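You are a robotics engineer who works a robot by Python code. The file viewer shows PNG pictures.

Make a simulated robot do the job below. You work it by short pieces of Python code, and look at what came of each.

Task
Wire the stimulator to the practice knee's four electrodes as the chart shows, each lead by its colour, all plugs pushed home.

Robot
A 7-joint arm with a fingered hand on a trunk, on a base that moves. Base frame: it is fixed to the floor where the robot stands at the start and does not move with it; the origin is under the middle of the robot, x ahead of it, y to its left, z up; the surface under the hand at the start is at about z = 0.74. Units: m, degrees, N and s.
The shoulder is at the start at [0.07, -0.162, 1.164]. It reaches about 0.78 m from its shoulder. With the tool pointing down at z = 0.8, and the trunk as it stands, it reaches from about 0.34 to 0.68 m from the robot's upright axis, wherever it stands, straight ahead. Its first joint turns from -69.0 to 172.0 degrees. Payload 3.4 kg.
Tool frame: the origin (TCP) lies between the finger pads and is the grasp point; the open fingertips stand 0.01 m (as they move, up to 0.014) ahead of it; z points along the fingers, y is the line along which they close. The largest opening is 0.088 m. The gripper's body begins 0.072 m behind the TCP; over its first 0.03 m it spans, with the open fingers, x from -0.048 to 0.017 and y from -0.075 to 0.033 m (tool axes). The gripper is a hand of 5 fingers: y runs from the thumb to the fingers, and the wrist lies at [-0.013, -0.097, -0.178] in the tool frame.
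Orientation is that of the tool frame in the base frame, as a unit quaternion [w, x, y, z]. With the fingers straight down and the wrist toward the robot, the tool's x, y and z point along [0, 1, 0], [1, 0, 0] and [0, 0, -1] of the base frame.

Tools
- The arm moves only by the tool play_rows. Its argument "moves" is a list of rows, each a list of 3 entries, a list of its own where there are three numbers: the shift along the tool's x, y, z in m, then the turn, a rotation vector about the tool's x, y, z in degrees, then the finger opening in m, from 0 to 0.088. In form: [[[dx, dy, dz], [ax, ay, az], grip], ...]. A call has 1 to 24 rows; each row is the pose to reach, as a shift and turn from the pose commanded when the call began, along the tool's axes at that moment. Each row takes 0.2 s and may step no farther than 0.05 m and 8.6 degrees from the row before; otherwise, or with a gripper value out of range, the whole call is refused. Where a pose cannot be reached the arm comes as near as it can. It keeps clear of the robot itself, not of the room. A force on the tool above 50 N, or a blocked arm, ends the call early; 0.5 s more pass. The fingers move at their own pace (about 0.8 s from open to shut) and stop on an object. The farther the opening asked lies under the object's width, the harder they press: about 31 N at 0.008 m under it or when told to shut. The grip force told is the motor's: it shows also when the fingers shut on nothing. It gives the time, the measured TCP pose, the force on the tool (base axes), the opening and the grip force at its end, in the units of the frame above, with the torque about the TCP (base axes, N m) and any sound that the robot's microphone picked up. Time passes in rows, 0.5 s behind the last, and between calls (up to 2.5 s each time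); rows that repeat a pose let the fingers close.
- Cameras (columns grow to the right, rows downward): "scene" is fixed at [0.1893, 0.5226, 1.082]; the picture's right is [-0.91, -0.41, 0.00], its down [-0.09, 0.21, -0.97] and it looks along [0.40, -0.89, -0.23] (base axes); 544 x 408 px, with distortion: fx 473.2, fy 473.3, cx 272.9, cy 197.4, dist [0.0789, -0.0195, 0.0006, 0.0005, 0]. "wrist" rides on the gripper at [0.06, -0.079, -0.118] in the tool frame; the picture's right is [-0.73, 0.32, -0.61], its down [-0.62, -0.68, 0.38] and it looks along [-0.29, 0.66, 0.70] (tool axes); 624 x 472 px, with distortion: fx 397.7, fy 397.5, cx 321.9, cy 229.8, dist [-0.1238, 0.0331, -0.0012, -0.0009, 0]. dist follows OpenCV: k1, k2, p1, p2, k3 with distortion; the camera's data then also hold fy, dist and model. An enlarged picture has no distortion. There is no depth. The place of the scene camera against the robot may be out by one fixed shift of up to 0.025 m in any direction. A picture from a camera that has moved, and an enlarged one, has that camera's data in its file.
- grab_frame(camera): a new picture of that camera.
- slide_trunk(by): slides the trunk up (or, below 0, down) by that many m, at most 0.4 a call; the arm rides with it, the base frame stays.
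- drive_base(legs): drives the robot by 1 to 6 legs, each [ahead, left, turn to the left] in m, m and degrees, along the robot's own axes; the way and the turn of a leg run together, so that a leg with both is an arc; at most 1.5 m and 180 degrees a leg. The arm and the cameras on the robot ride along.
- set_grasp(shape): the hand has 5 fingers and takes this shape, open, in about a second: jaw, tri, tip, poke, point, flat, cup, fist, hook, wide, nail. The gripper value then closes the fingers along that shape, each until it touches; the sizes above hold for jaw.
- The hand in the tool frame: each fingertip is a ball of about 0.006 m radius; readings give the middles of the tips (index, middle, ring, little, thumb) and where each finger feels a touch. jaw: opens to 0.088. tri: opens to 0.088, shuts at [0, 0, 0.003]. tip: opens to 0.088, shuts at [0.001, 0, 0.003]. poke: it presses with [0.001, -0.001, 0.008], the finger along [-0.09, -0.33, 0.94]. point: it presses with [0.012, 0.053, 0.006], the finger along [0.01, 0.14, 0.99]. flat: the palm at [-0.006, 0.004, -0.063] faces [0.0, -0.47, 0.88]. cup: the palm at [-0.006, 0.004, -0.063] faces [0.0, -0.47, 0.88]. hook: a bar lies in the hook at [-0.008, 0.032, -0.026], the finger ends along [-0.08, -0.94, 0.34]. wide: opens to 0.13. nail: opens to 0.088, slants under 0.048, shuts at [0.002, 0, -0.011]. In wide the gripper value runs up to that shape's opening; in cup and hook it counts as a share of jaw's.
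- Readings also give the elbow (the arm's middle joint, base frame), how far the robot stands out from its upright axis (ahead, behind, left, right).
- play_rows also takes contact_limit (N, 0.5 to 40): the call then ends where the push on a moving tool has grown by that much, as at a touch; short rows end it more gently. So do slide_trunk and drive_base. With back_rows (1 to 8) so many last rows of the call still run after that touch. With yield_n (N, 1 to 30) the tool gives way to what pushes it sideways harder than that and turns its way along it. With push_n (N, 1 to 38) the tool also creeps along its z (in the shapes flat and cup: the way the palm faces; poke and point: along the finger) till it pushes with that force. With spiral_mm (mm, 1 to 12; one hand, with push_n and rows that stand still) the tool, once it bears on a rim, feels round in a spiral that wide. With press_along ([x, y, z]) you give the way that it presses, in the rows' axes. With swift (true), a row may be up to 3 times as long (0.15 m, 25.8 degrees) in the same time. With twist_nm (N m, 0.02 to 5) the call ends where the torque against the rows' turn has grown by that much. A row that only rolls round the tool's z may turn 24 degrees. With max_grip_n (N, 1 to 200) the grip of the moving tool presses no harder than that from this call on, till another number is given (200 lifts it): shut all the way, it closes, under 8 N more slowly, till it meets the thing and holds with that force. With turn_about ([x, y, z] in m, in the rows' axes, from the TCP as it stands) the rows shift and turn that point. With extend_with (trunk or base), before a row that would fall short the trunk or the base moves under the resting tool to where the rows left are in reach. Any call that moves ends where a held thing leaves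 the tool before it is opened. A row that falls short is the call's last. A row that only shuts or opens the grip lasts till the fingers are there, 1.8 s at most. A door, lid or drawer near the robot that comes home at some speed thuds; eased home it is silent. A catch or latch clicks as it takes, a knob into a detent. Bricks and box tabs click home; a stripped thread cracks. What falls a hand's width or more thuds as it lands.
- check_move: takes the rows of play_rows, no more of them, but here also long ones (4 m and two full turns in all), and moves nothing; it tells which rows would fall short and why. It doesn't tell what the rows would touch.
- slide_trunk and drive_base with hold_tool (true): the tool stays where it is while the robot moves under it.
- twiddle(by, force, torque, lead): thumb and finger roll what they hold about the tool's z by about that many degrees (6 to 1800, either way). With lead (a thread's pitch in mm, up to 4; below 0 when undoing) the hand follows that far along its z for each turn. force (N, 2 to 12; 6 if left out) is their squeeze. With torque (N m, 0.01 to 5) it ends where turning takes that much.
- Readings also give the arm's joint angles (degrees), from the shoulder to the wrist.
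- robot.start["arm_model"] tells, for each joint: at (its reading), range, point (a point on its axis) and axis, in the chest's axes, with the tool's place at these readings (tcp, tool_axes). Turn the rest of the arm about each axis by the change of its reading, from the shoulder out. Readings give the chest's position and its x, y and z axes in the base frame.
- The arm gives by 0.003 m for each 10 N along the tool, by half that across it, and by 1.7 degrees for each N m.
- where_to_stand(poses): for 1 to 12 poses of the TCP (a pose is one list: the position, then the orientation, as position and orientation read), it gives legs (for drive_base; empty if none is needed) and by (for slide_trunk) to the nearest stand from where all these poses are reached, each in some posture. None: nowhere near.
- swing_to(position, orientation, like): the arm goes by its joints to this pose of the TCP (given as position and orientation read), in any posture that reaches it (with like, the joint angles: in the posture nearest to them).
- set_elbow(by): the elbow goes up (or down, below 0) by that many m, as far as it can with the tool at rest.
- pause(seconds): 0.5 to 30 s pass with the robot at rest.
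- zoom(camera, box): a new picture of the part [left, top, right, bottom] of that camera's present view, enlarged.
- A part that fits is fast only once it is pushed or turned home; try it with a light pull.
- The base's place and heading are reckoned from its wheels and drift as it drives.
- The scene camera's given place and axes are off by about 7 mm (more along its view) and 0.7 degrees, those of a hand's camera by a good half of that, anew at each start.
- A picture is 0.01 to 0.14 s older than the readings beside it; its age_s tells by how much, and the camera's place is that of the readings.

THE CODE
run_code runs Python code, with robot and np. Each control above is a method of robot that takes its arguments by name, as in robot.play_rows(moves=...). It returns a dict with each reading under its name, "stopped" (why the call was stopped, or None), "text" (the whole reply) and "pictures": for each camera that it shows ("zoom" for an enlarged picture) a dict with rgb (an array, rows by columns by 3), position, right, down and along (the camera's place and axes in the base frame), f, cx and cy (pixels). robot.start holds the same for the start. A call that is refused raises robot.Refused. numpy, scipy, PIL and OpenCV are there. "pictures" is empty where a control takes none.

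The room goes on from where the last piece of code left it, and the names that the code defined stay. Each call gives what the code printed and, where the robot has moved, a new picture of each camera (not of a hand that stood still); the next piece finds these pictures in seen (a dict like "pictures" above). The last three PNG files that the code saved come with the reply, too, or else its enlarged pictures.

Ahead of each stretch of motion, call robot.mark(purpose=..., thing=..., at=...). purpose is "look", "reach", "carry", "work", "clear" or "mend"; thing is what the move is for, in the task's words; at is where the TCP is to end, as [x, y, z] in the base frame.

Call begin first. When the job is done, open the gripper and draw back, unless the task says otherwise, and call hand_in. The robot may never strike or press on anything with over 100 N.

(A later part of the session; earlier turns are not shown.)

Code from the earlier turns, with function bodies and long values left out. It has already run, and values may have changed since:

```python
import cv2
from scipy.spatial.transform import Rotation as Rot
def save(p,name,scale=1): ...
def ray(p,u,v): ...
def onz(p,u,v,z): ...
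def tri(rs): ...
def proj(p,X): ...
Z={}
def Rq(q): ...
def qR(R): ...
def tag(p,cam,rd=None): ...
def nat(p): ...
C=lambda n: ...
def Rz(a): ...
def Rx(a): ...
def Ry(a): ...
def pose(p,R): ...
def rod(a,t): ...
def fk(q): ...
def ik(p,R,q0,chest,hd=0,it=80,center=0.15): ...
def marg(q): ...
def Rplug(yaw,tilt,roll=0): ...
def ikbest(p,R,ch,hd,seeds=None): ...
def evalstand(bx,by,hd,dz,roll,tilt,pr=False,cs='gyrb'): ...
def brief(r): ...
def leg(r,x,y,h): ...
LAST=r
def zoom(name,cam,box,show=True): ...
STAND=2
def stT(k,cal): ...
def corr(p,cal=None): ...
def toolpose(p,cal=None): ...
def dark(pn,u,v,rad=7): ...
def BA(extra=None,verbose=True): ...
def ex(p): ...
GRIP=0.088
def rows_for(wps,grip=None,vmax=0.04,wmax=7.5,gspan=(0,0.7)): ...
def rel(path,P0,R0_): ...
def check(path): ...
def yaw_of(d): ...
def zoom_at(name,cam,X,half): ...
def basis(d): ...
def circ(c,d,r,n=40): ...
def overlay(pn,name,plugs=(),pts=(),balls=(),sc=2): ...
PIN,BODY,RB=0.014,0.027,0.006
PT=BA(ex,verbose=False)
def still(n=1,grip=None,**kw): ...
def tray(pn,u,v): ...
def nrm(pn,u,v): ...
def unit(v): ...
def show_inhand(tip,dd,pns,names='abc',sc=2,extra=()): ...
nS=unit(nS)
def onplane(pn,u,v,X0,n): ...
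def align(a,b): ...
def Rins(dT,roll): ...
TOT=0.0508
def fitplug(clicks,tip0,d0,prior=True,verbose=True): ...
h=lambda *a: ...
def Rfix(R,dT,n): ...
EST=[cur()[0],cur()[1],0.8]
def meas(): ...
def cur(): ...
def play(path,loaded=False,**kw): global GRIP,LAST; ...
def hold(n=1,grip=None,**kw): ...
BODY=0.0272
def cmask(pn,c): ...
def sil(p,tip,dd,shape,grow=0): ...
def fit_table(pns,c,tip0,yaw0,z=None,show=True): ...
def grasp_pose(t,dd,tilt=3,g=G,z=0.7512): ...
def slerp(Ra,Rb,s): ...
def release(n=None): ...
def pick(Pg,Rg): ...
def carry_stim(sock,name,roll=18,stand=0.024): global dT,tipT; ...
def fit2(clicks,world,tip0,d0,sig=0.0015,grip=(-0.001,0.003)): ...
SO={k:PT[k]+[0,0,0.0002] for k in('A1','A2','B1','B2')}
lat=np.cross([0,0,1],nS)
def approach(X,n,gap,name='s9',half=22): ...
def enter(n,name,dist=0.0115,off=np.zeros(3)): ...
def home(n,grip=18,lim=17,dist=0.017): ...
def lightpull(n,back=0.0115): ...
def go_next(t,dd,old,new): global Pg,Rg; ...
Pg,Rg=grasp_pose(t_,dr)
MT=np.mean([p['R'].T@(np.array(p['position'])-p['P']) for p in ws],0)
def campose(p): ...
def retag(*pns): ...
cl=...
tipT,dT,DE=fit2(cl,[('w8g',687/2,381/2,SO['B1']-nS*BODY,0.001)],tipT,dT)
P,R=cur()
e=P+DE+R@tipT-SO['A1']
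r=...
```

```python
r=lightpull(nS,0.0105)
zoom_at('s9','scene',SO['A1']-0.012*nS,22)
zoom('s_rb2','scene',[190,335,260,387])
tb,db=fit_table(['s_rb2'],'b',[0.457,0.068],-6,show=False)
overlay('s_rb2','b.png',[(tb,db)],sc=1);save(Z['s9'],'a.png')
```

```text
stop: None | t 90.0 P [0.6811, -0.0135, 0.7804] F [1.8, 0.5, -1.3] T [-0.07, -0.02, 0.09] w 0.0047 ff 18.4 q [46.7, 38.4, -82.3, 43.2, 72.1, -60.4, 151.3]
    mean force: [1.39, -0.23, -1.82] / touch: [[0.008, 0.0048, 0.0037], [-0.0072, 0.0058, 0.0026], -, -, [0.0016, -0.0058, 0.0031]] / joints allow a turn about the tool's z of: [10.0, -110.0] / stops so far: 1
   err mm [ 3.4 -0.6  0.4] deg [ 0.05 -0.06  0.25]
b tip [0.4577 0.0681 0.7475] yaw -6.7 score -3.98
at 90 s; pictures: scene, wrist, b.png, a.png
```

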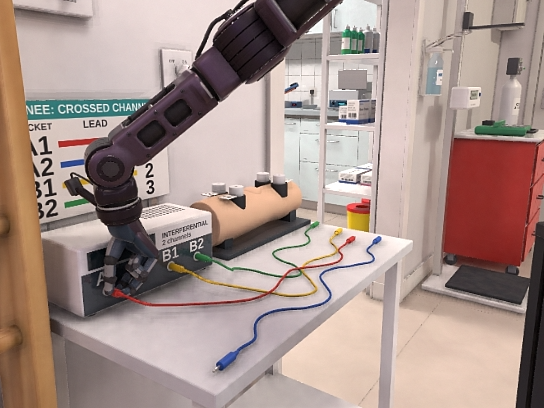

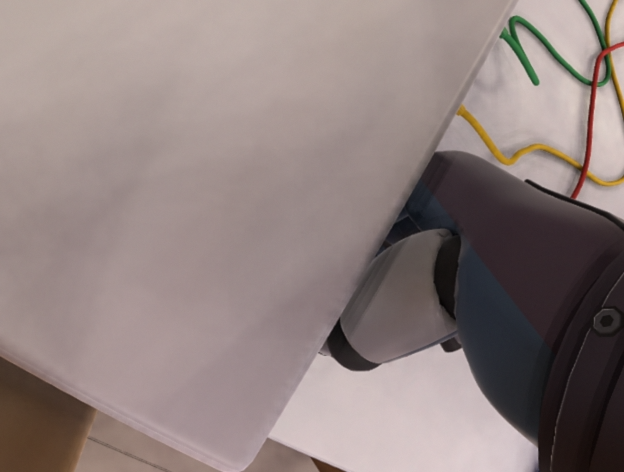

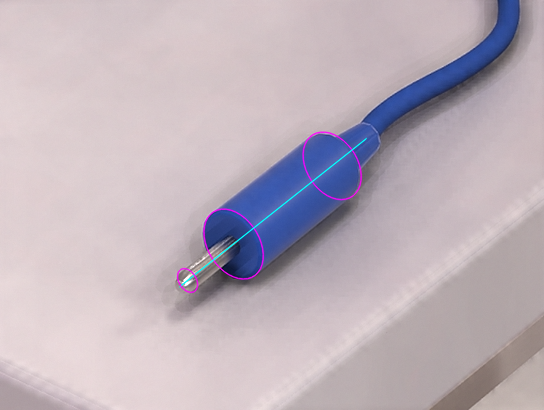

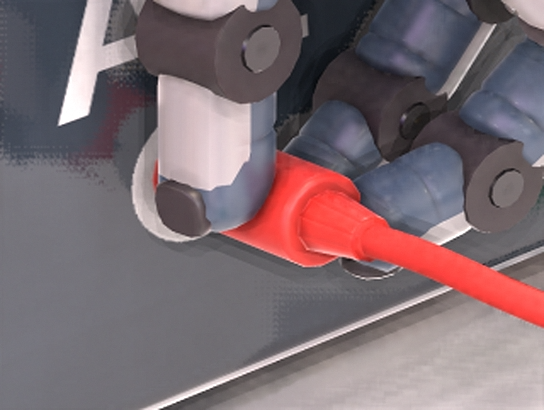

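```python
go_next(tb,db,'red plug in socket A1','blue lead, stimulator-end plug')
```

```text
every row is in reach
fingertips at the last pose, as now bent (base frame): [[0.464, 0.041, 0.766], [0.463, 0.026, 0.767], [0.448, 0.01, 0.824], [0.445, 0.0, 0.827], [0.445, 0.036, 0.767]]
stop: None | t 91.7 P [0.6785, -0.0126, 0.7813] F [0.1, -0.2, 0.3] T [0.02, -0.01, 0.01] w 0.0217 ff 0.1 q [46.7, 38.5, -82.3, 43.5, 72.1, -60.5, 151.5]
    mean force: [0.73, -0.13, -0.16] / joints allow a turn about the tool's z of: [10.0, -110.0] / stops so far: 1
   err mm [0.8 0.3 1.3] deg [ 0.06 -0.04  0.14]
stop: None | t 95.4 P [0.4542, 0.0351, 0.771] F [-1.1, 0.7, -0.2] T [0.02, 0.01, -0.02] w 0.0217 ff 0.2 q [53.7, 31.7, -136.0, 101.2, 9.1, -80.3, 162.6]
    joints allow a turn about the tool's z of: [10.0, -120.0] / stops so far: 1
   err mm [0.3 1.3 1.8] deg [ 0.18  0.25 -0.01]
at 95 s; pictures: scene, wrist, a.png, b.png
```

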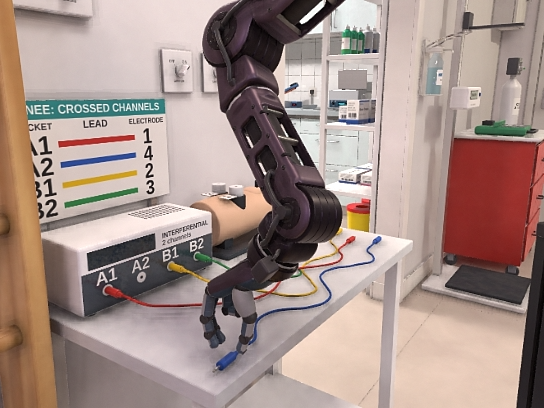

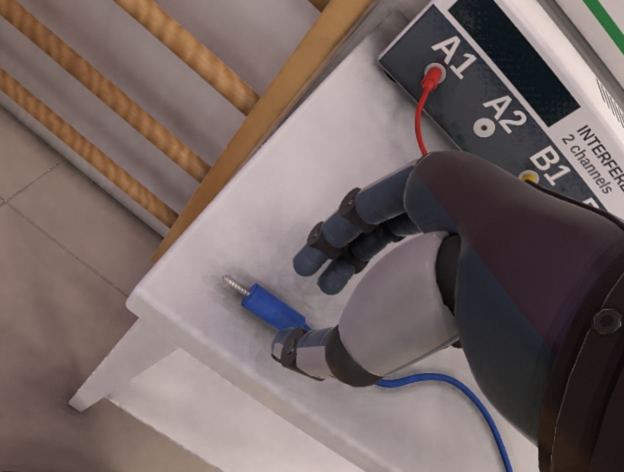

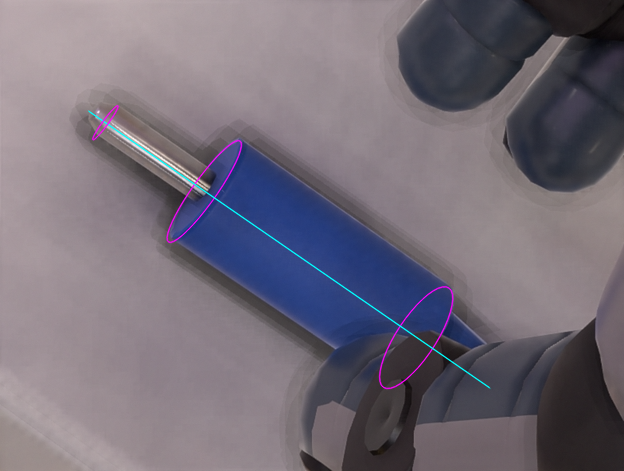

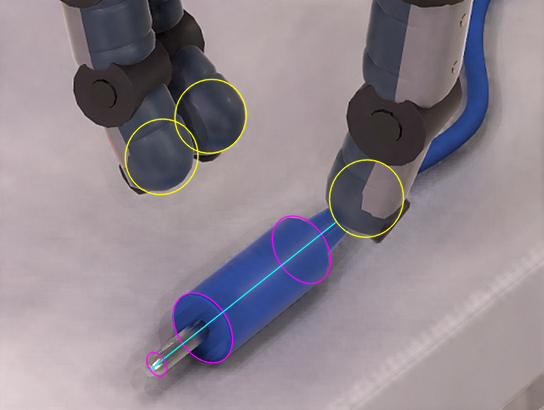

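```python
zoom('s_sock2','scene',[90,230,220,327]);zoom('w_so','wrist',[410,55,560,168]);retag('w_so')
u,v=proj(corr(Z['s_sock2']),SO['A2'])[0];uv=dark('s_sock2',u-4,v-2,9);print(u,v,uv)
A2s=onz(corr(Z['s_sock2']),*uv,SO['A2'][2]);print(A2s-SO['A2'],onz(corr(Z['s_sock']),218.83,199.23,SO['A2'][2])-SO['A2'])
u,v=proj(corr(Z['w_so']),SO['A2'])[0];uvw=dark('w_so',u,v,14);print(u,v,uvw)
print(tri([ray(corr(Z['s_sock2']),*uv),ray(corr(Z['w_so']),*uvw)]),SO['A2'])
a=Z['s_sock']['rgb'].mean(2);b=Z['s_sock2']['rgb'].mean(2)
for nm,(x0,y0,x1,y1) in {'A1':(30,160,125,225),'A2':(175,112,255,175),'B1':(300,72,375,130),'B2':(415,35,480,88)}.items():
    m=cv2.matchTemplate(b.astype(np.float32),a[y0:y1,x0:x1].astype(np.float32),cv2.TM_CCOEFF_NORMED);j,i=np.unravel_index(m.argmax(),m.shape)
    sx=(m[j,i-1]-m[j,i+1])/(2*(m[j,i-1]-2*m[j,i]+m[j,i+1]));sy=(m[j-1,i]-m[j+1,i])/(2*(m[j-1,i]-2*m[j,i]+m[j+1,i]))
    c=np.array([(x0+x1)/2,(y0+y1)/2]);X0=onplane('s_sock',*c,SO['A2'],nS);X1=onz(corr(Z['s_sock']),c[0]+i+sx-x0,c[1]+j+sy-y0,X0[2])
    print(nm,m.max().round(2),round(i+sx-x0,1),round(j+sy-y0,1),((X1-X0)@nS*1000).round(1),((X1-X0)@lat*1000).round(1))
```

```text
218.81596381533086 198.88450421208051 (np.float64(213.91), np.float64(198.53))
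[0.002  0.0005 0.    ] [-0.0002  0.0003  0.    ]
299.2203396881755 314.5194160019414 (np.float64(293.34), np.float64(309.05))
(array([ 0.6841, -0.0755,  0.7773]), [0.0004, 0.0004]) [ 0.6824 -0.0765  0.7775]
A1 0.97 -6.2 -1.2 2.8 0.7
A2 0.97 -4.8 -0.7 2.2 0.6
B1 0.96 -4.0 -0.2 1.5 0.8
B2 0.96 -2.7 0.1 0.9 0.8
at 95 s; pictures: 218_zoom.png, 219_zoom.png
```

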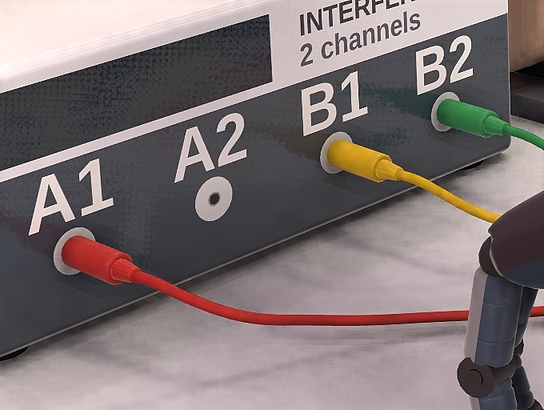

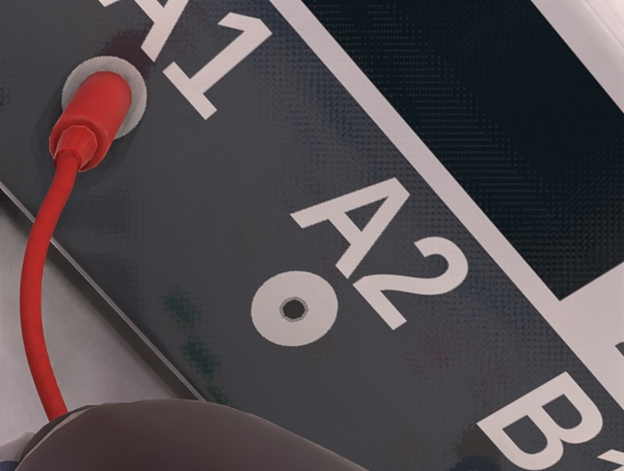

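```python
for k,s in zip(('A1','A2','B1','B2'),(2.8,2.2,1.5,0.9)): SO[k]=SO[k]+nS*s/1000+lat*0.0007
PT.update(SO);nS=Rz(-0.55)@nS;lat=np.cross([0,0,1],nS)
def carry_stim(sock,name,roll=18,stand=0.024,lift=0.0,dry=False):
    global tipT,dT
    tipT=np.array([0.035,-0.002,0.005]);dT=unit([1,-0.05,0.04])
    Ri=Rins(dT,roll);Pi=PT[sock]-stand*nS-Ri@tipT
    def wps():
        P,R=cur();Rm=slerp(R,Ri,[0.2,0.85]);v=Pi-P;v[2]=0
        return [(P+0.15*v+[0,0,0.025+lift],Rm[0]),(Pi-0.02*nS-0.1*v+[0,0,0.012+lift*0.7],Rm[1]),(Pi,Ri)]
    if dry: return check(rows_for(wps()+[(Pi+nS*0.045,Ri)],vmax=0.03))
    robot.mark(purpose='carry',thing=name,at=Pi.round(3).tolist())
    P,R=cur()
    r=play([(P+[0,0,0.004],R,0),(P+[0,0,0.011],R,0),(P+[0,-0.001,0.019],R,0)]);print(r['fingertips'])
    if r['stopped'] or r['grip_width']<0.004: return r
    r=play(rows_for(wps(),vmax=0.03),max_grip_n=10)
    P,R=cur()
    zoom_at('w8','wrist',P+R@tipT*0.4,75);zoom_at('s8','scene',P+R@tipT*0.6,30);retag('w8','s8')
    show_inhand(tipT,dT,['w8','s8'],extra=[PT[sock]])
    return r
txt=carry_stim('A2','',lift=0.03,dry=True);print(txt)
if txt.startswith('every'):
    r=pick(Pg,Rg)
    if r['grip_width']>0.006 and r['finger_force']>3: r=carry_stim('A2','blue lead to socket A2',lift=0.03)
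```

```text
every row is in reach
fingertips at the last pose, as now bent (base frame): [[0.673, -0.093, 0.772], [0.66, -0.089, 0.773], [0.647, -0.078, 0.827], [0.637, -0.076, 0.832], [0.676, -0.057, 0.784]]
stop: None | t 96.6 P [0.4539, 0.0334, 0.7513] F [-0.1, 0.0, 0.2] T [0.01, 0.0, 0.0] w 0.019 ff 0.1 q [47.2, 33.4, -128.6, 96.2, 5.4, -78.3, 157.7]
    joints allow a turn about the tool's z of: [20.0, -120.0] / stops so far: 1
   err mm [-0.  -0.4 -0.4] deg [ 0.18  0.25 -0.09]
stop: None | t 97.9 P [0.4532, 0.0347, 0.7496] F [0.4, 0.2, 3.1] T [-0.02, 0.06, -0.02] w 0.0213 ff 0.1 q [47.0, 33.2, -128.5, 95.7, 5.4, -78.1, 157.8]
    mean force: [0.32, -0.26, 0.98] / touch: [-, [-0.0112, 0.0152, 0.0093], -, -, [0.0032, -0.0197, 0.0108]] / joints allow a turn about the tool's z of: [20.0, -120.0] / stops so far: 1
   err mm [-0.7  1.  -1.9] deg [ 0.02  0.08 -0.06]
stop: None | t 99.0 P [0.4529, 0.0347, 0.7497] F [0.0, -0.3, 2.6] T [0.0, 0.03, 0.01] w 0.007 ff 5.0 q [47.0, 33.2, -128.5, 95.8, 5.4, -78.2, 157.7]
    mean force: [0.78, -0.37, 3.54] / touch: [[0.0085, 0.0058, 0.0038], [-0.0091, 0.0079, 0.0062], -, -, [0.0012, -0.0056, 0.0033]] / joints allow a turn about the tool's z of: [20.0, -120.0] / stops so far: 1
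   err mm [-0.3  0.   0.1] deg [0. 0. 0.]
[[0.0084, 0.01, 0.0042], [-0.0063, 0.01, 0.0036], [-0.0208, -0.0063, -0.0491], [-0.03, -0.0079, -0.0546], [0.0001, -0.0098, 0.0026]]
stop: None | t 100.2 P [0.4538, 0.0314, 0.7674] F [-0.3, -0.2, -0.7] T [-0.02, 0.03, 0.0] w 0.0064 ff 5.0 q [48.1, 35.8, -127.4, 100.7, 5.1, -80.6, 156.1]
    touch: [[0.0076, 0.0063, 0.0046], [-0.0077, 0.0073, 0.0026], -, -, [-0.0003, -0.0057, 0.0026]] / joints allow a turn about the tool's z of: [10.0, -120.0] / stops so far: 1
   err mm [ 0.9 -2.3 -1.3] deg [0.09 0.08 0.  ]
[[0.0084, 0.01, 0.0042], [-0.0079, 0.0106, 0.0032], [-0.0209, -0.0061, -0.0529], [-0.0301, -0.0057, -0.0569], [0.0001, -0.0098, 0.0026]]
stop: None | t 101.4 P [0.4733, 0.0218, 0.8141] F [-0.4, -0.6, -0.2] T [0.02, -0.03, 0.03] w 0.007 ff 9.8 q [64.1, 35.2, -139.6, 110.4, 19.7, -81.0, 172.9]
    touch: [[0.0069, 0.0064, 0.0037], [-0.0072, 0.0073, 0.0023], -, -, [-0.0003, -0.0063, 0.0034]] / out of reach, approached as far as the arm can: row 3 (row 3: joint 6, 7 at its end (1 is at the shoulder); short by 0.01 m and 4.0 degrees) / joints allow a turn about the tool's z of: [0.0, -120.0] / stops so far: 1
   err mm [-153.3   86.4   33.2] deg [-13.23 -11.2   83.98]
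at 101 s; pictures: scene, wrist, a.png, b.png
```

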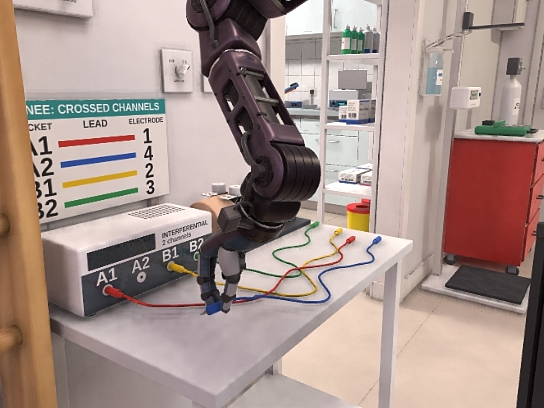

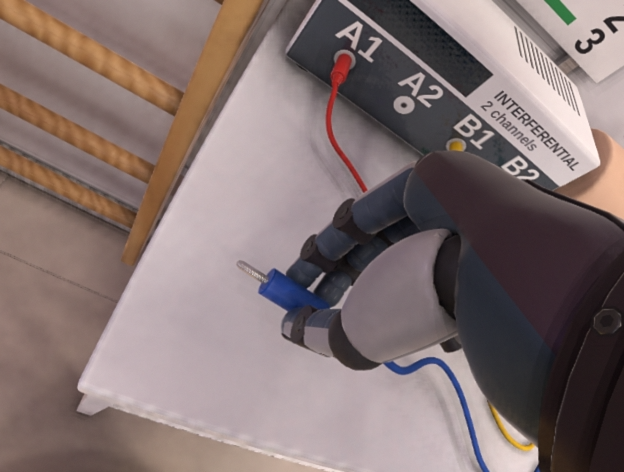

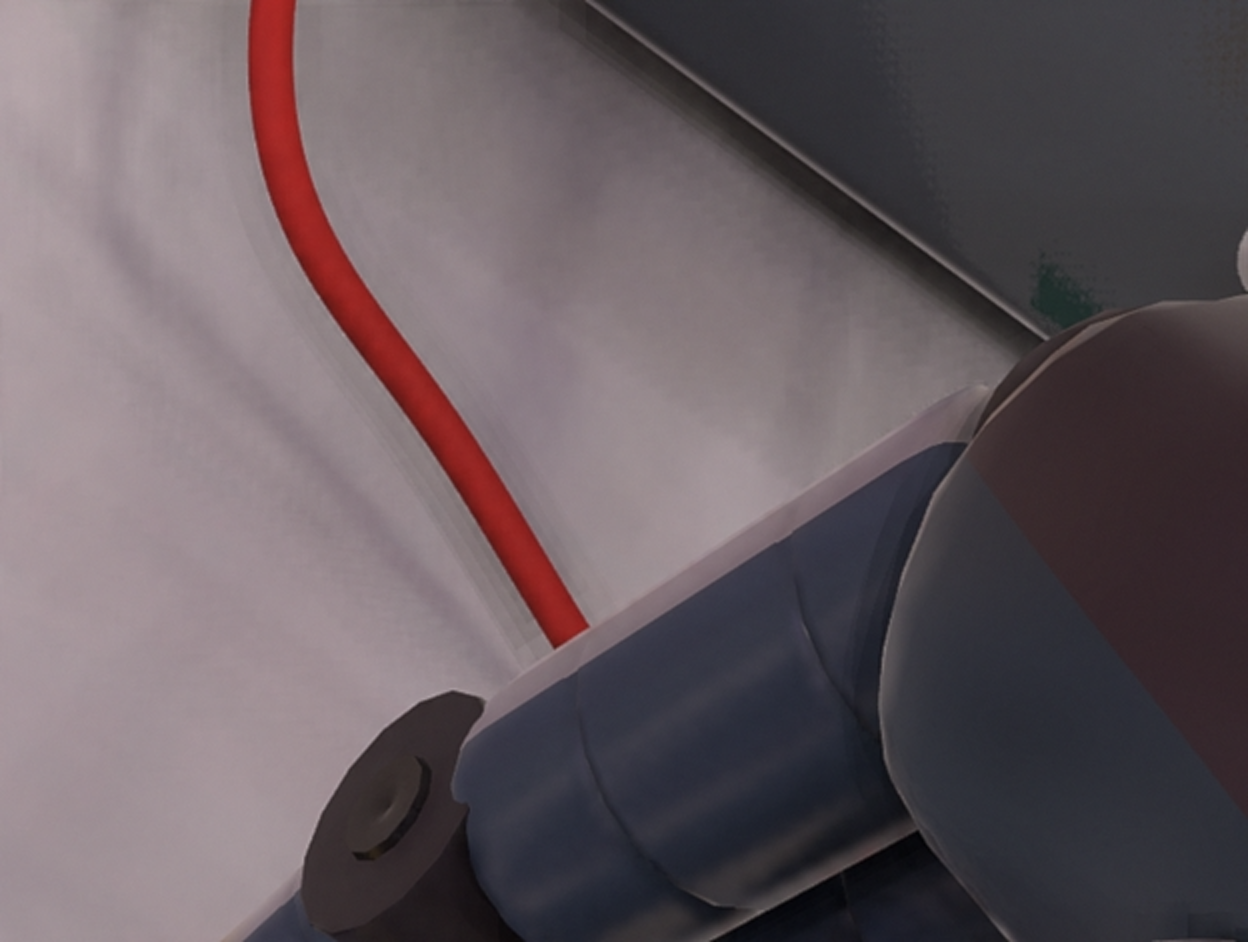

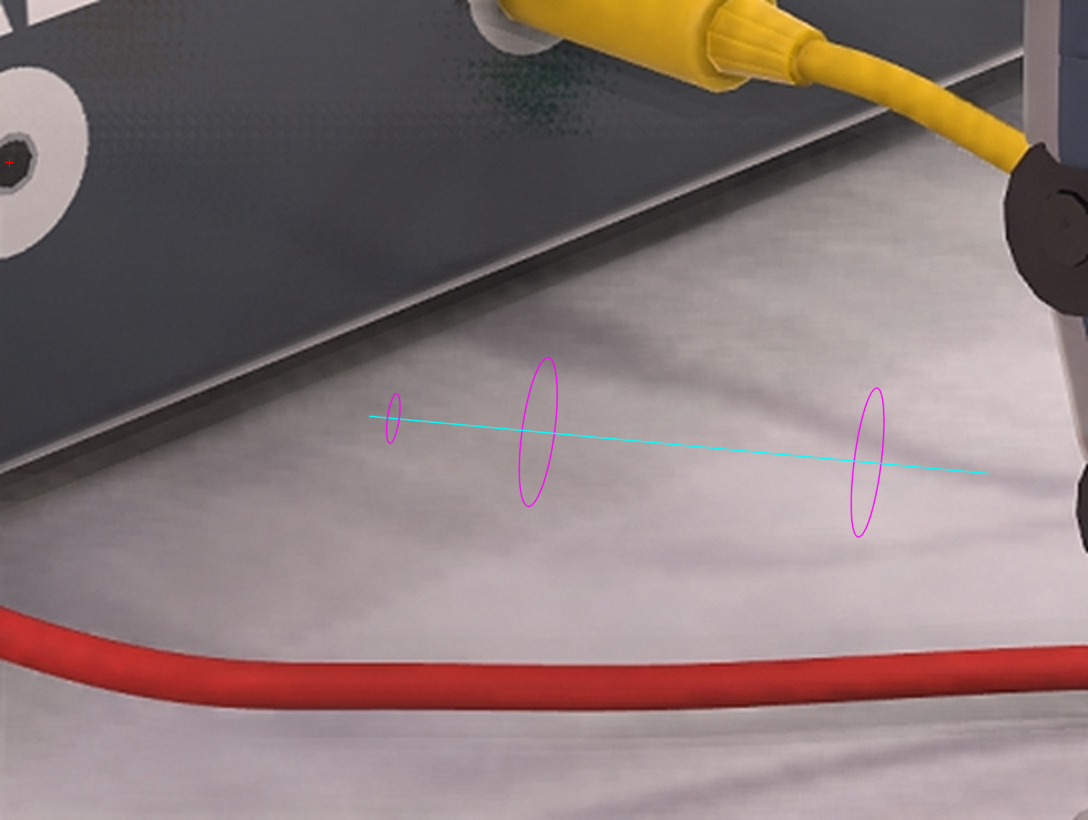

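```python
EST[:]=[*meas(),4.0]
def play(path,loaded=False,**kw):
    global LAST,GRIP
    P0,R0_=cur()
    for i in range(0,len(path),24):
        ch=path[i:i+24]
        r=robot.play_rows(moves=rel(ch,P0,R0_),**kw);LAST=r;GRIP=ch[-1][2];brief(r)
        if 'out of reach' in r['text'] and not r['stopped']: r['stopped']='short'
        if r['stopped']: break
        P0,R0_=ch[-1][0],ch[-1][1]
    Pm,Rm=meas()
    print('   err mm',((Pm-path[-1][0])*1000).round(1),'deg',np.degrees(Rot.from_matrix(Rm@path[-1][1].T).as_rotvec()).round(2))
    if r['stopped'] or 'push_n' in kw or 'yield_n' in kw:
        EST[:]=[Pm,Rm,4.0 if r['stopped']=='short' else 0.9]
    elif loaded or np.linalg.norm(r['wrist_force'])>3:
        EST[:]=[P0,R0_,EST[2]+0.1]
    else:
        v=EST[2]+0.1;k=v/(v+0.8)
        EST[:]=[P0+k*(Pm-P0),Rot.from_rotvec(k*Rot.from_matrix(Rm@R0_.T).as_rotvec()).as_matrix()@R0_,v*(1-k)]
    return r
print(robot.check_move(moves=[[[0,0,0],[0,0,0],0]])['text'])
P,R=cur();print(P+np.array(LAST['fingertips'])@R.T)
Ri=Rins(dT,18);Pi=PT['A2']-0.024*nS-Ri@tipT;v=Pi-P;v[2]=0
cands={}
for nm,(f1,s1,f2,s2) in {'a':(0.45,0.1,0.85,0.7),'b':(0.5,0.25,0.85,0.8),'c':(0.6,0.05,0.9,0.6)}.items():
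    Rm=slerp(R,Ri,[s1,s2])
    wp=[(P+f1*v+[0,0,-0.002],Rm[0]),(P+f2*v+[0,0,-0.012],Rm[1]),(Pi,Ri)];cands[nm]=wp
    print(nm,check(rows_for(wp+[(Pi+nS*0.045,Ri)],vmax=0.03)))
```

```text
every row is in reach
fingertips at the last pose, as now bent (base frame): [[0.485, 0.027, 0.809], [0.481, 0.013, 0.809], [0.464, -0.001, 0.865], [0.458, -0.01, 0.869], [0.465, 0.026, 0.812]]
[[ 0.4856  0.0266  0.8102]
 [ 0.481   0.0118  0.8103]
 [ 0.4634 -0.0021  0.8671]
 [ 0.458  -0.0107  0.871 ]
 [ 0.4645  0.0257  0.8118]]
a every row is in reach
fingertips at the last pose, as now bent (base frame): [[0.676, -0.084, 0.773], [0.661, -0.081, 0.773], [0.645, -0.081, 0.832], [0.636, -0.078, 0.837], [0.673, -0.065, 0.781]]
b every row is in reach
fingertips at the last pose, as now bent (base frame): [[0.676, -0.084, 0.773], [0.661, -0.081, 0.773], [0.645, -0.081, 0.832], [0.636, -0.078, 0.837], [0.673, -0.065, 0.781]]
c every row is in reach
fingertips at the last pose, as now bent (base frame): [[0.676, -0.084, 0.773], [0.661, -0.081, 0.773], [0.645, -0.081, 0.832], [0.636, -0.078, 0.837], [0.673, -0.065, 0.781]]
at 101 s; pictures: scene, wrist
```

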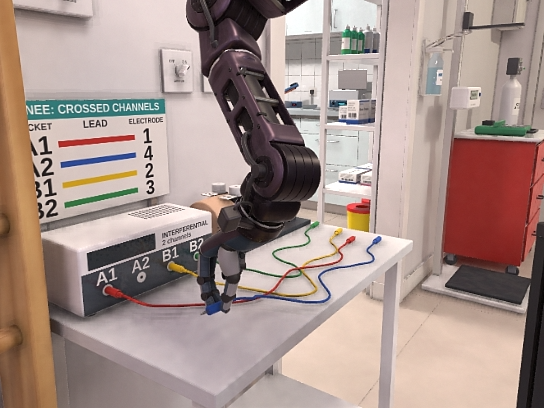

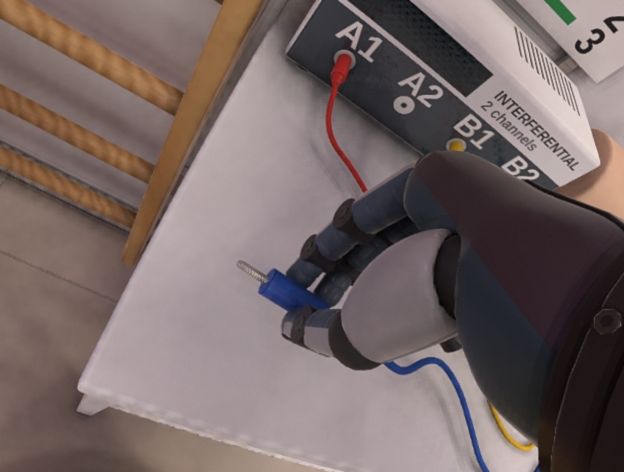

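```python
robot.mark(purpose='carry',thing='blue lead to socket A2',at=Pi.round(3).tolist())
r=play(rows_for(cands['a'],vmax=0.03))
P,R=cur()
zoom_at('w8','wrist',P+R@tipT*0.4,75);zoom_at('s8','scene',P+R@tipT*0.6,30);zoom_at('w8g','wrist',SO['B1']-nS*0.02,60);retag('w8','s8','w8g')
show_inhand(tipT,dT,['w8','s8'],extra=[PT['A2']]);overlay('w8g','c.png',[(SO['B1']+PIN*nS,nS)],sc=1)
```

```text
stop: None | t 104.9 P [0.6269, -0.0631, 0.781] F [0.1, -0.1, 0.1] T [0.0, 0.0, -0.01] w 0.0066 ff 9.9 q [49.3, 47.5, -97.4, 62.2, 72.3, -62.7, 167.1]
    touch: [[0.007, 0.0054, 0.0031], [-0.0084, 0.0062, 0.0026], -, -, [-0.0004, -0.0056, 0.0029]] / joints allow a turn about the tool's z of: [50.0, -130.0] / stops so far: 1
   err mm [0.3 1.5 0.1] deg [-0.04  0.24 -0.04]
at 105 s; pictures: scene, wrist, a.png, b.png, c.png
```

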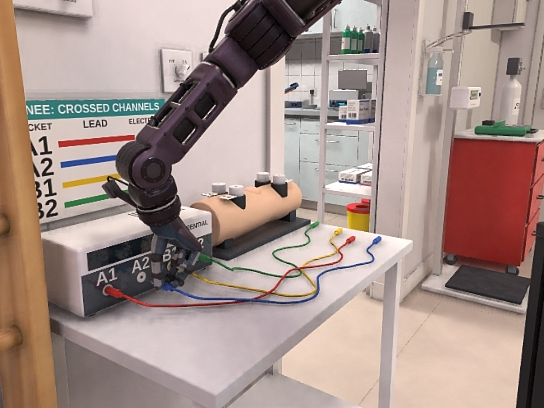

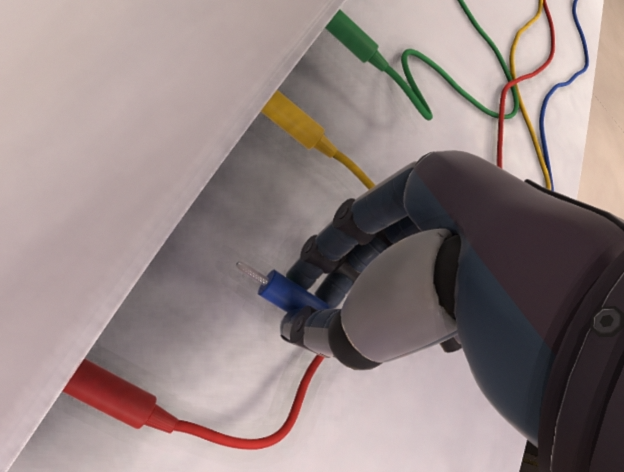

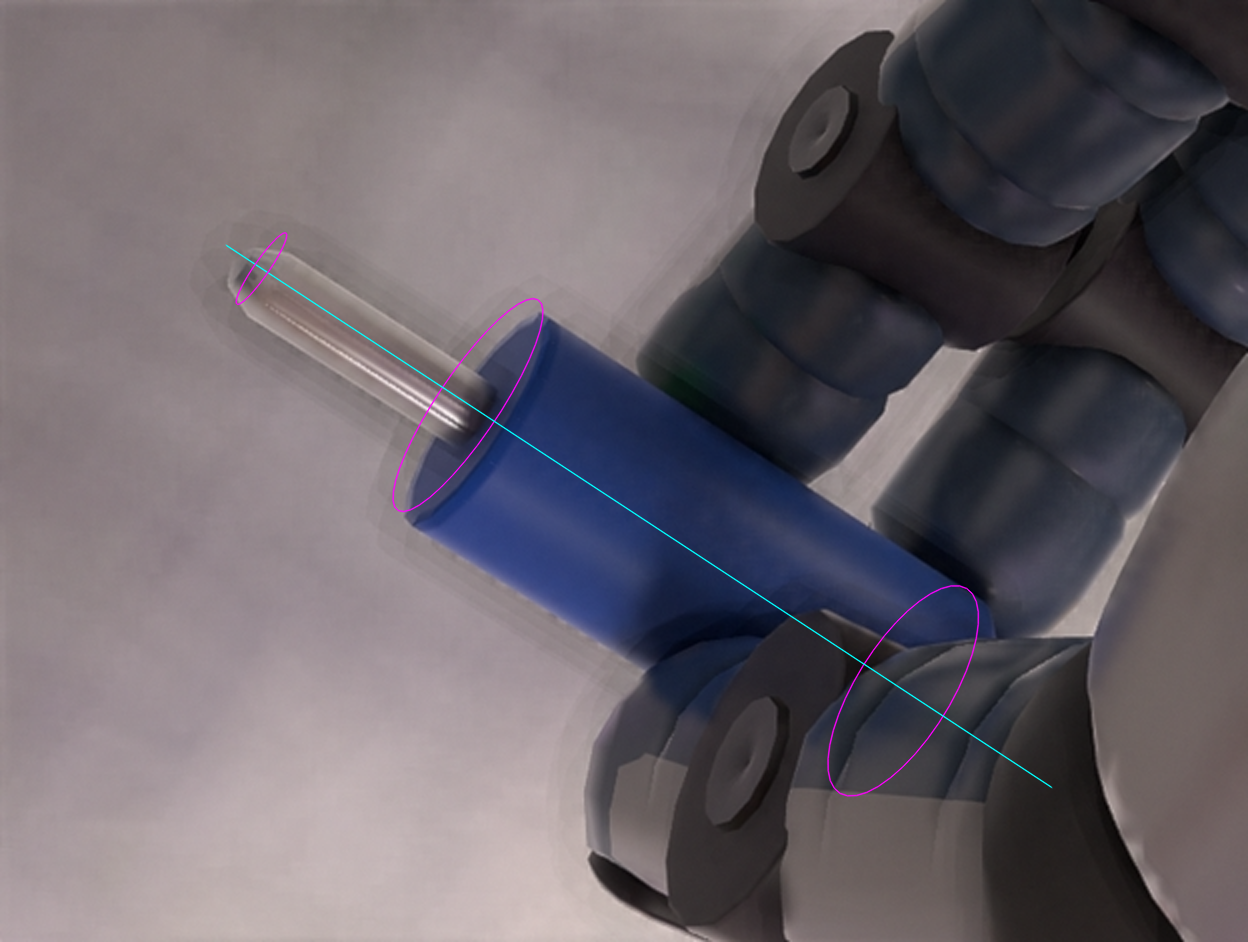

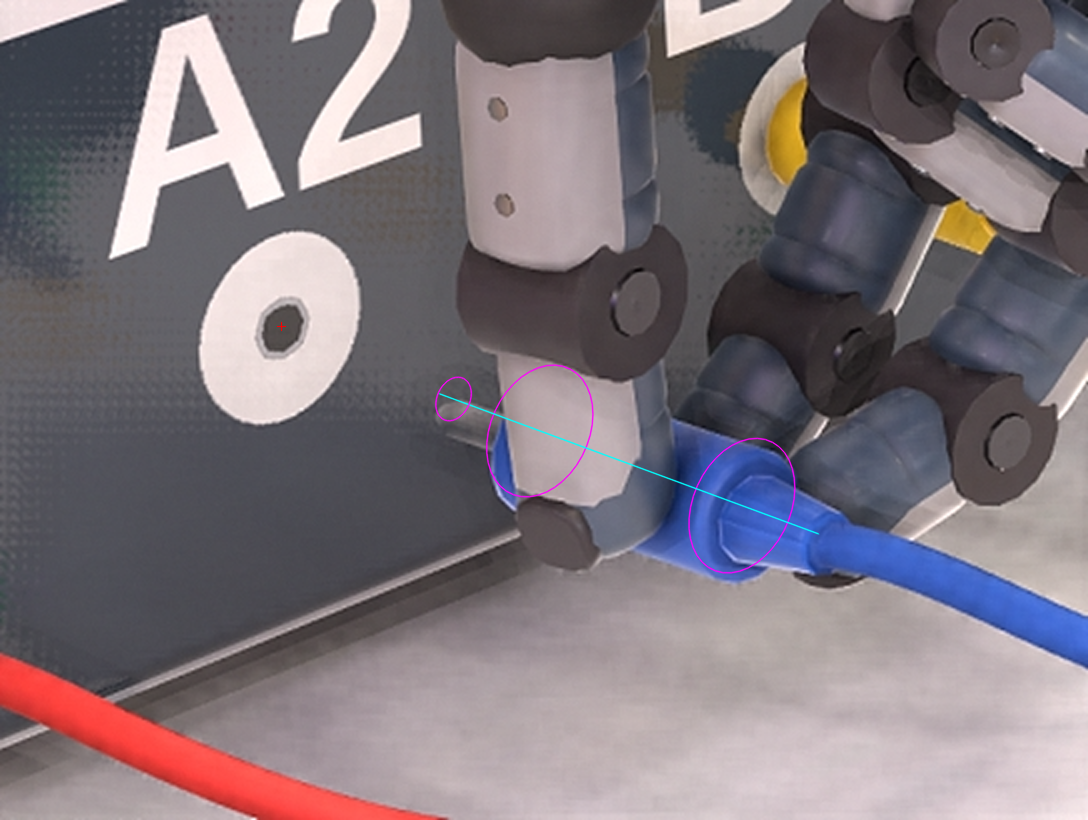

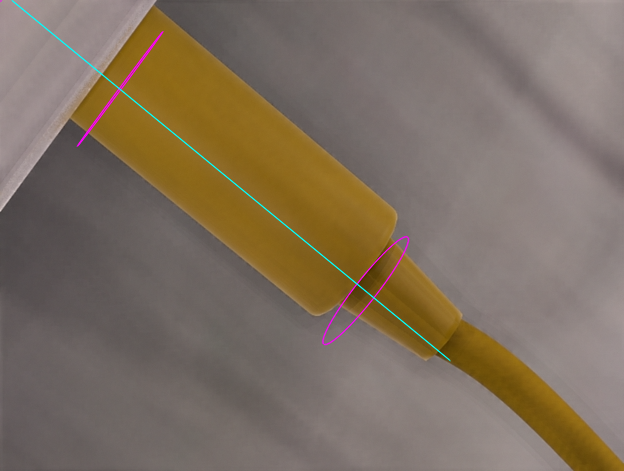

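```python
Z['W8']=tag(dict(seen['wrist']),'wrist',LAST);Z['W8']['stand']=STAND;retag('W8')
cl=h(('s8',0,437,410),('s8',TOT,825,544),('s8',PIN+BODY,747,515),('s8','e',690,424),('s8','e',645,554),('w8',0,233,262),('w8',PIN,476,416),('w8','e',600,353),('w8','e',900,542),('w8','e',450,543),('w8','e',640,666))
tipT,dT,DE=fit2(cl,[('w8g',356,267,SO['B1']-nS*BODY,0.0007),('W8',146.5,412.5,SO['A1']-nS*BODY,0.001)],tipT,dT)
P,R=cur();e=P+DE+R@tipT-SO['A2'];print(e@nS,e@lat,e[2],R@dT)
r=approach(SO['A2'],nS,0.003)
```

```text
tip [ 0.0343 -0.0026  0.005 ] dir [ 0.9967 -0.0626  0.0511] offset [-0.0012  0.0015 -0.0006] res [ 0.3  0.4  0.2 -0.4 -0.3  0.4 -0.1  0.1 -0.3  0.1  0.1  0.1 -0.8  0.3
 -0.9  0.3 -0.1 -0.6  0.2  0.3  0.6  0.2  0.1 -0.  -0.8  1.  -0.4] sd [0.2 0.4 0.7 0.4 0.7 0.4 0.5 0.7]
-0.026201239774313902 0.0029855963308622604 -0.000399664750329487 [ 0.9789 -0.2043 -0.01  ]
stop: None | t 106.1 P [0.65, -0.0708, 0.7806] F [0.0, -0.7, 0.2] T [0.01, 0.03, 0.03] w 0.0066 ff 10.1 q [49.3, 45.6, -96.1, 54.8, 74.3, -62.3, 161.5]
    touch: [[0.0073, 0.0056, 0.0032], [-0.0087, 0.0058, 0.0032], -, -, [-0.0004, -0.0054, 0.0028]] / joints allow a turn about the tool's z of: [30.0, -120.0] / stops so far: 1
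   err mm [ 1.1  0.  -0.4] deg [-0.16  0.24  0.44]
at 106 s; pictures: scene, wrist, a.png, b.png
```

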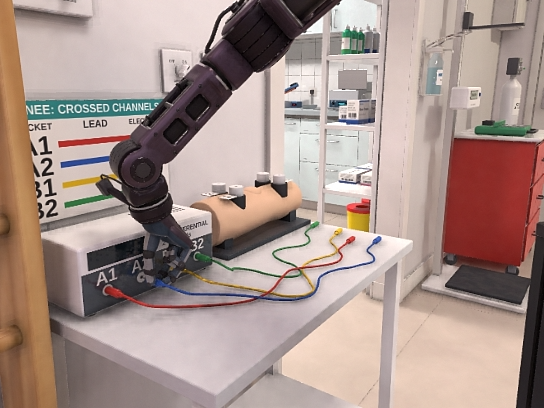

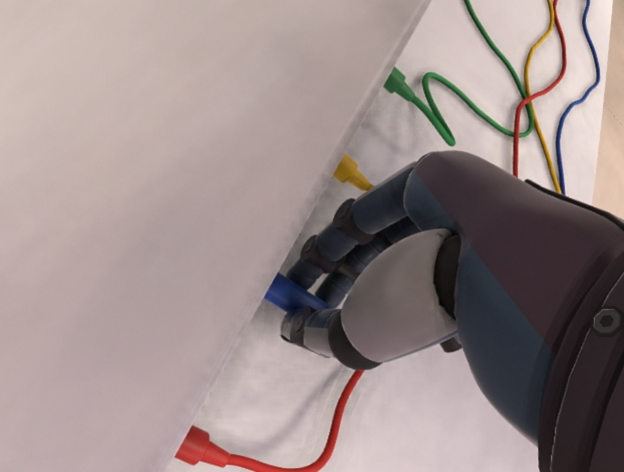

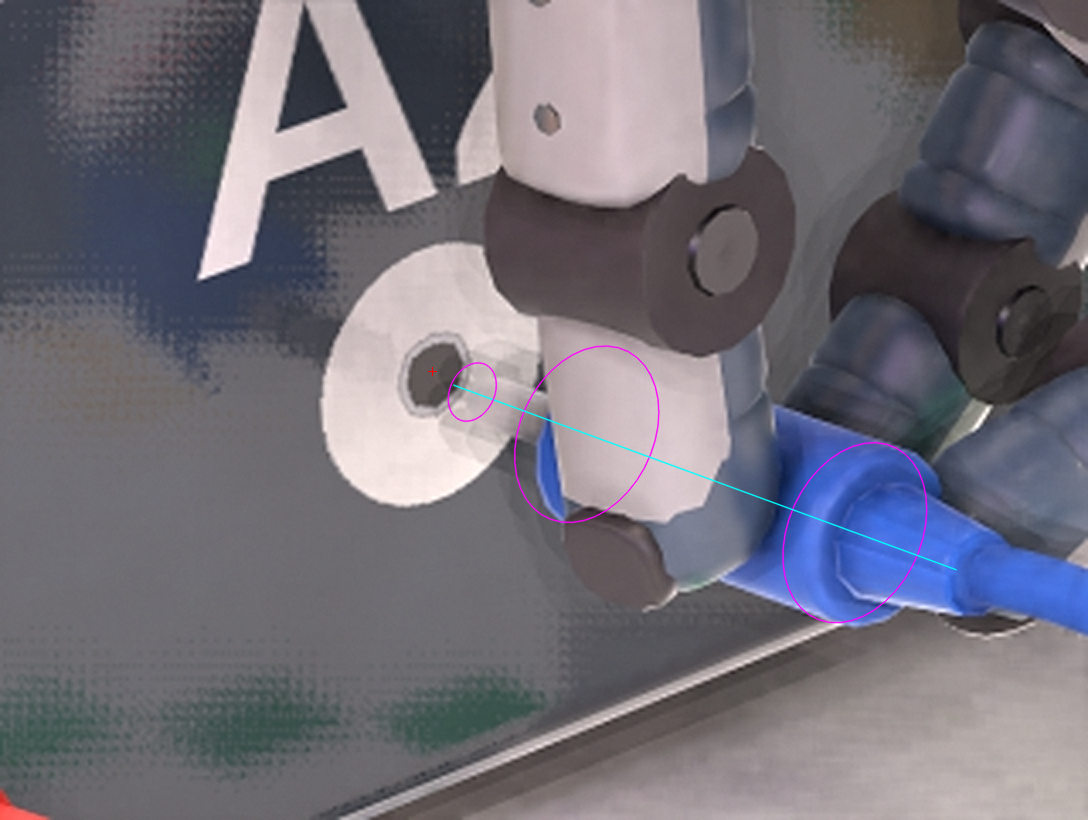

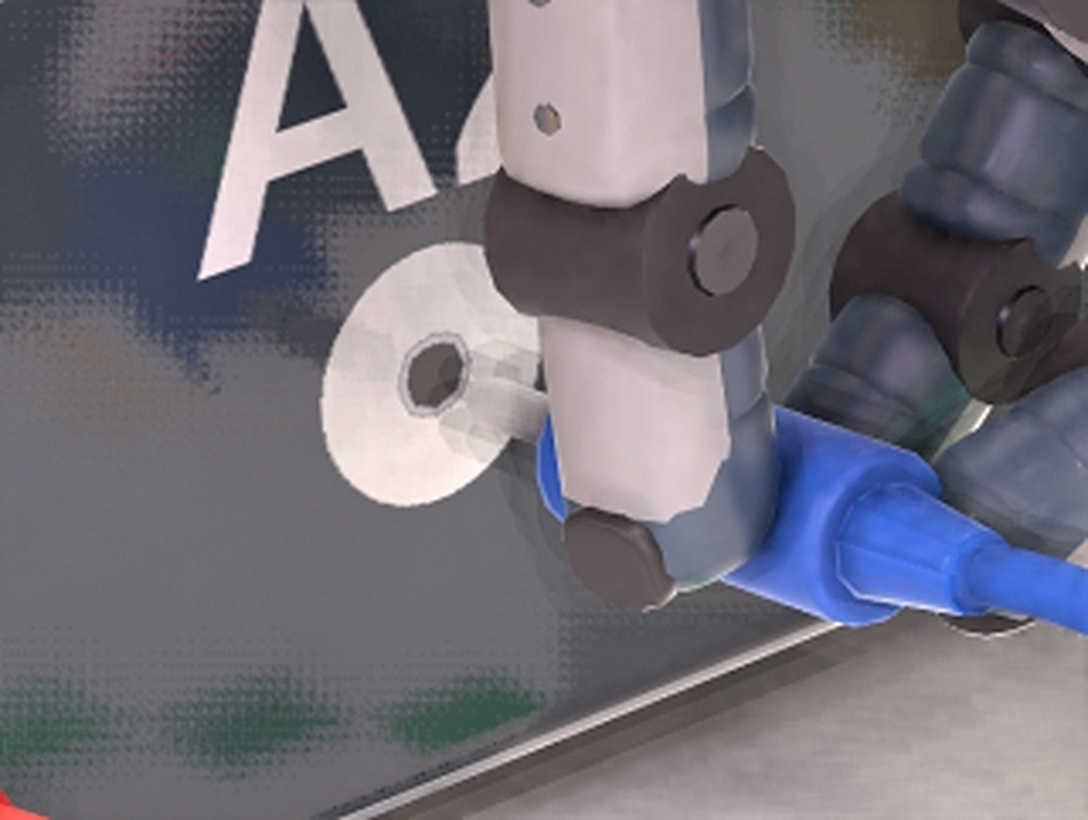

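```python
r=enter(nS,'blue plug into socket A2',dist=0.013,off=np.array([0,0,0.0007]))
if not r['stopped']: r=home(nS,dist=0.016)
zoom_at('s9','scene',SO['A2']-0.012*nS,22);
```

```text
stop: None | t 107.9 P [0.6607, -0.0736, 0.7805] F [-1.9, 0.6, -0.4] T [0.01, 0.04, 0.02] w 0.0066 ff 9.6 q [49.3, 44.1, -95.2, 50.0, 75.7, -62.3, 157.6]
    touch: [[0.0074, 0.0056, 0.0032], [-0.0083, 0.0059, 0.003], -, -, [0.0003, -0.0062, 0.0034]] / joints allow a turn about the tool's z of: [20.0, -120.0] / stops so far: 1
   err mm [-1.4  0.1 -1. ] deg [-0.1  -0.01  0.32]
stop: None | t 111.2 P [0.6713, -0.0753, 0.7805] F [-14.9, 2.9, -0.6] T [-0.08, -0.26, -0.03] w 0.0066 ff 18.2 q [49.1, 41.4, -93.8, 42.6, 77.5, -62.1, 152.3]
    touch: [[0.0049, 0.0057, 0.0028], [-0.0092, 0.0068, 0.0034], -, -, [-0.0031, -0.0062, 0.0017]] / joints allow a turn about the tool's z of: [10.0, -110.0] / heard: snap / stops so far: 1
   err mm [-5.6  1.8 -0.6] deg [-0.18 -0.05 -0.16]
advance 0.010714955914987405 [[0.0054, 0.009, 0.0045], [-0.0089, 0.0097, 0.0029], [-0.0211, -0.0034, -0.055], [-0.0307, -0.0056, -0.0596], [-0.0036, -0.0092, 0.0022]]
at 111 s; pictures: scene, wrist, 251_zoom.png
```

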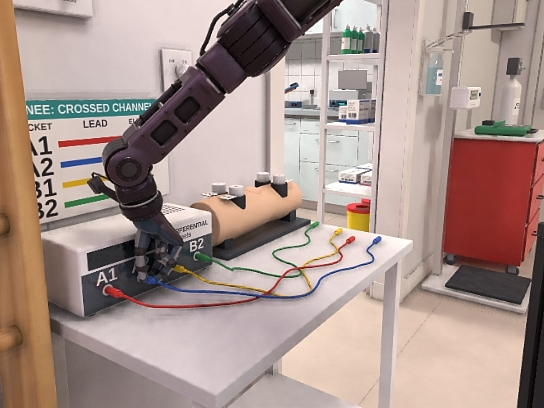

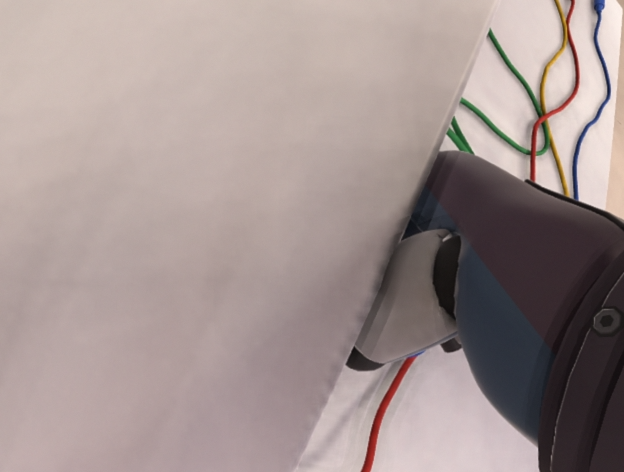

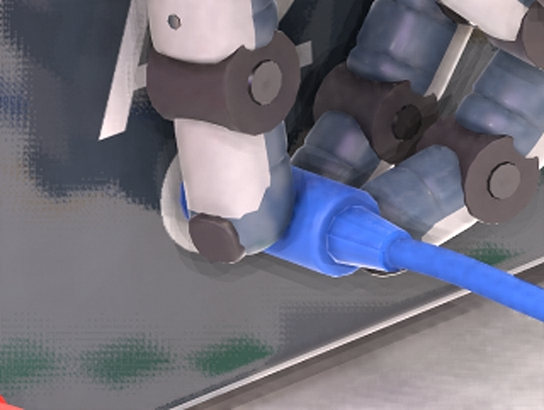

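```python
r=lightpull(nS,0.0105)
zoom_at('s9','scene',SO['A2']-0.012*nS,22)
zoom('s_far2','scene',[295,205,395,280]);zoom('s_knee','scene',[185,150,315,248])
```

```text
stop: None | t 112.6 P [0.6687, -0.0748, 0.7799] F [1.3, 0.8, -0.8] T [0.0, -0.01, 0.02] w 0.0055 ff 18.2 q [49.2, 43.0, -94.1, 46.9, 76.2, -62.5, 155.5]
    mean force: [1.41, 0.53, -0.4] / touch: [[0.0083, 0.0057, 0.0027], [-0.0074, 0.0058, 0.0027], -, -, [0.001, -0.0057, 0.0024]] / joints allow a turn about the tool's z of: [20.0, -120.0] / stops so far: 1
   err mm [ 2.  -0.  -1.2] deg [ 0.08  0.04 -0.26]
at 113 s; pictures: scene, wrist, 255_zoom.png, 256_zoom.png, 257_zoom.png
```

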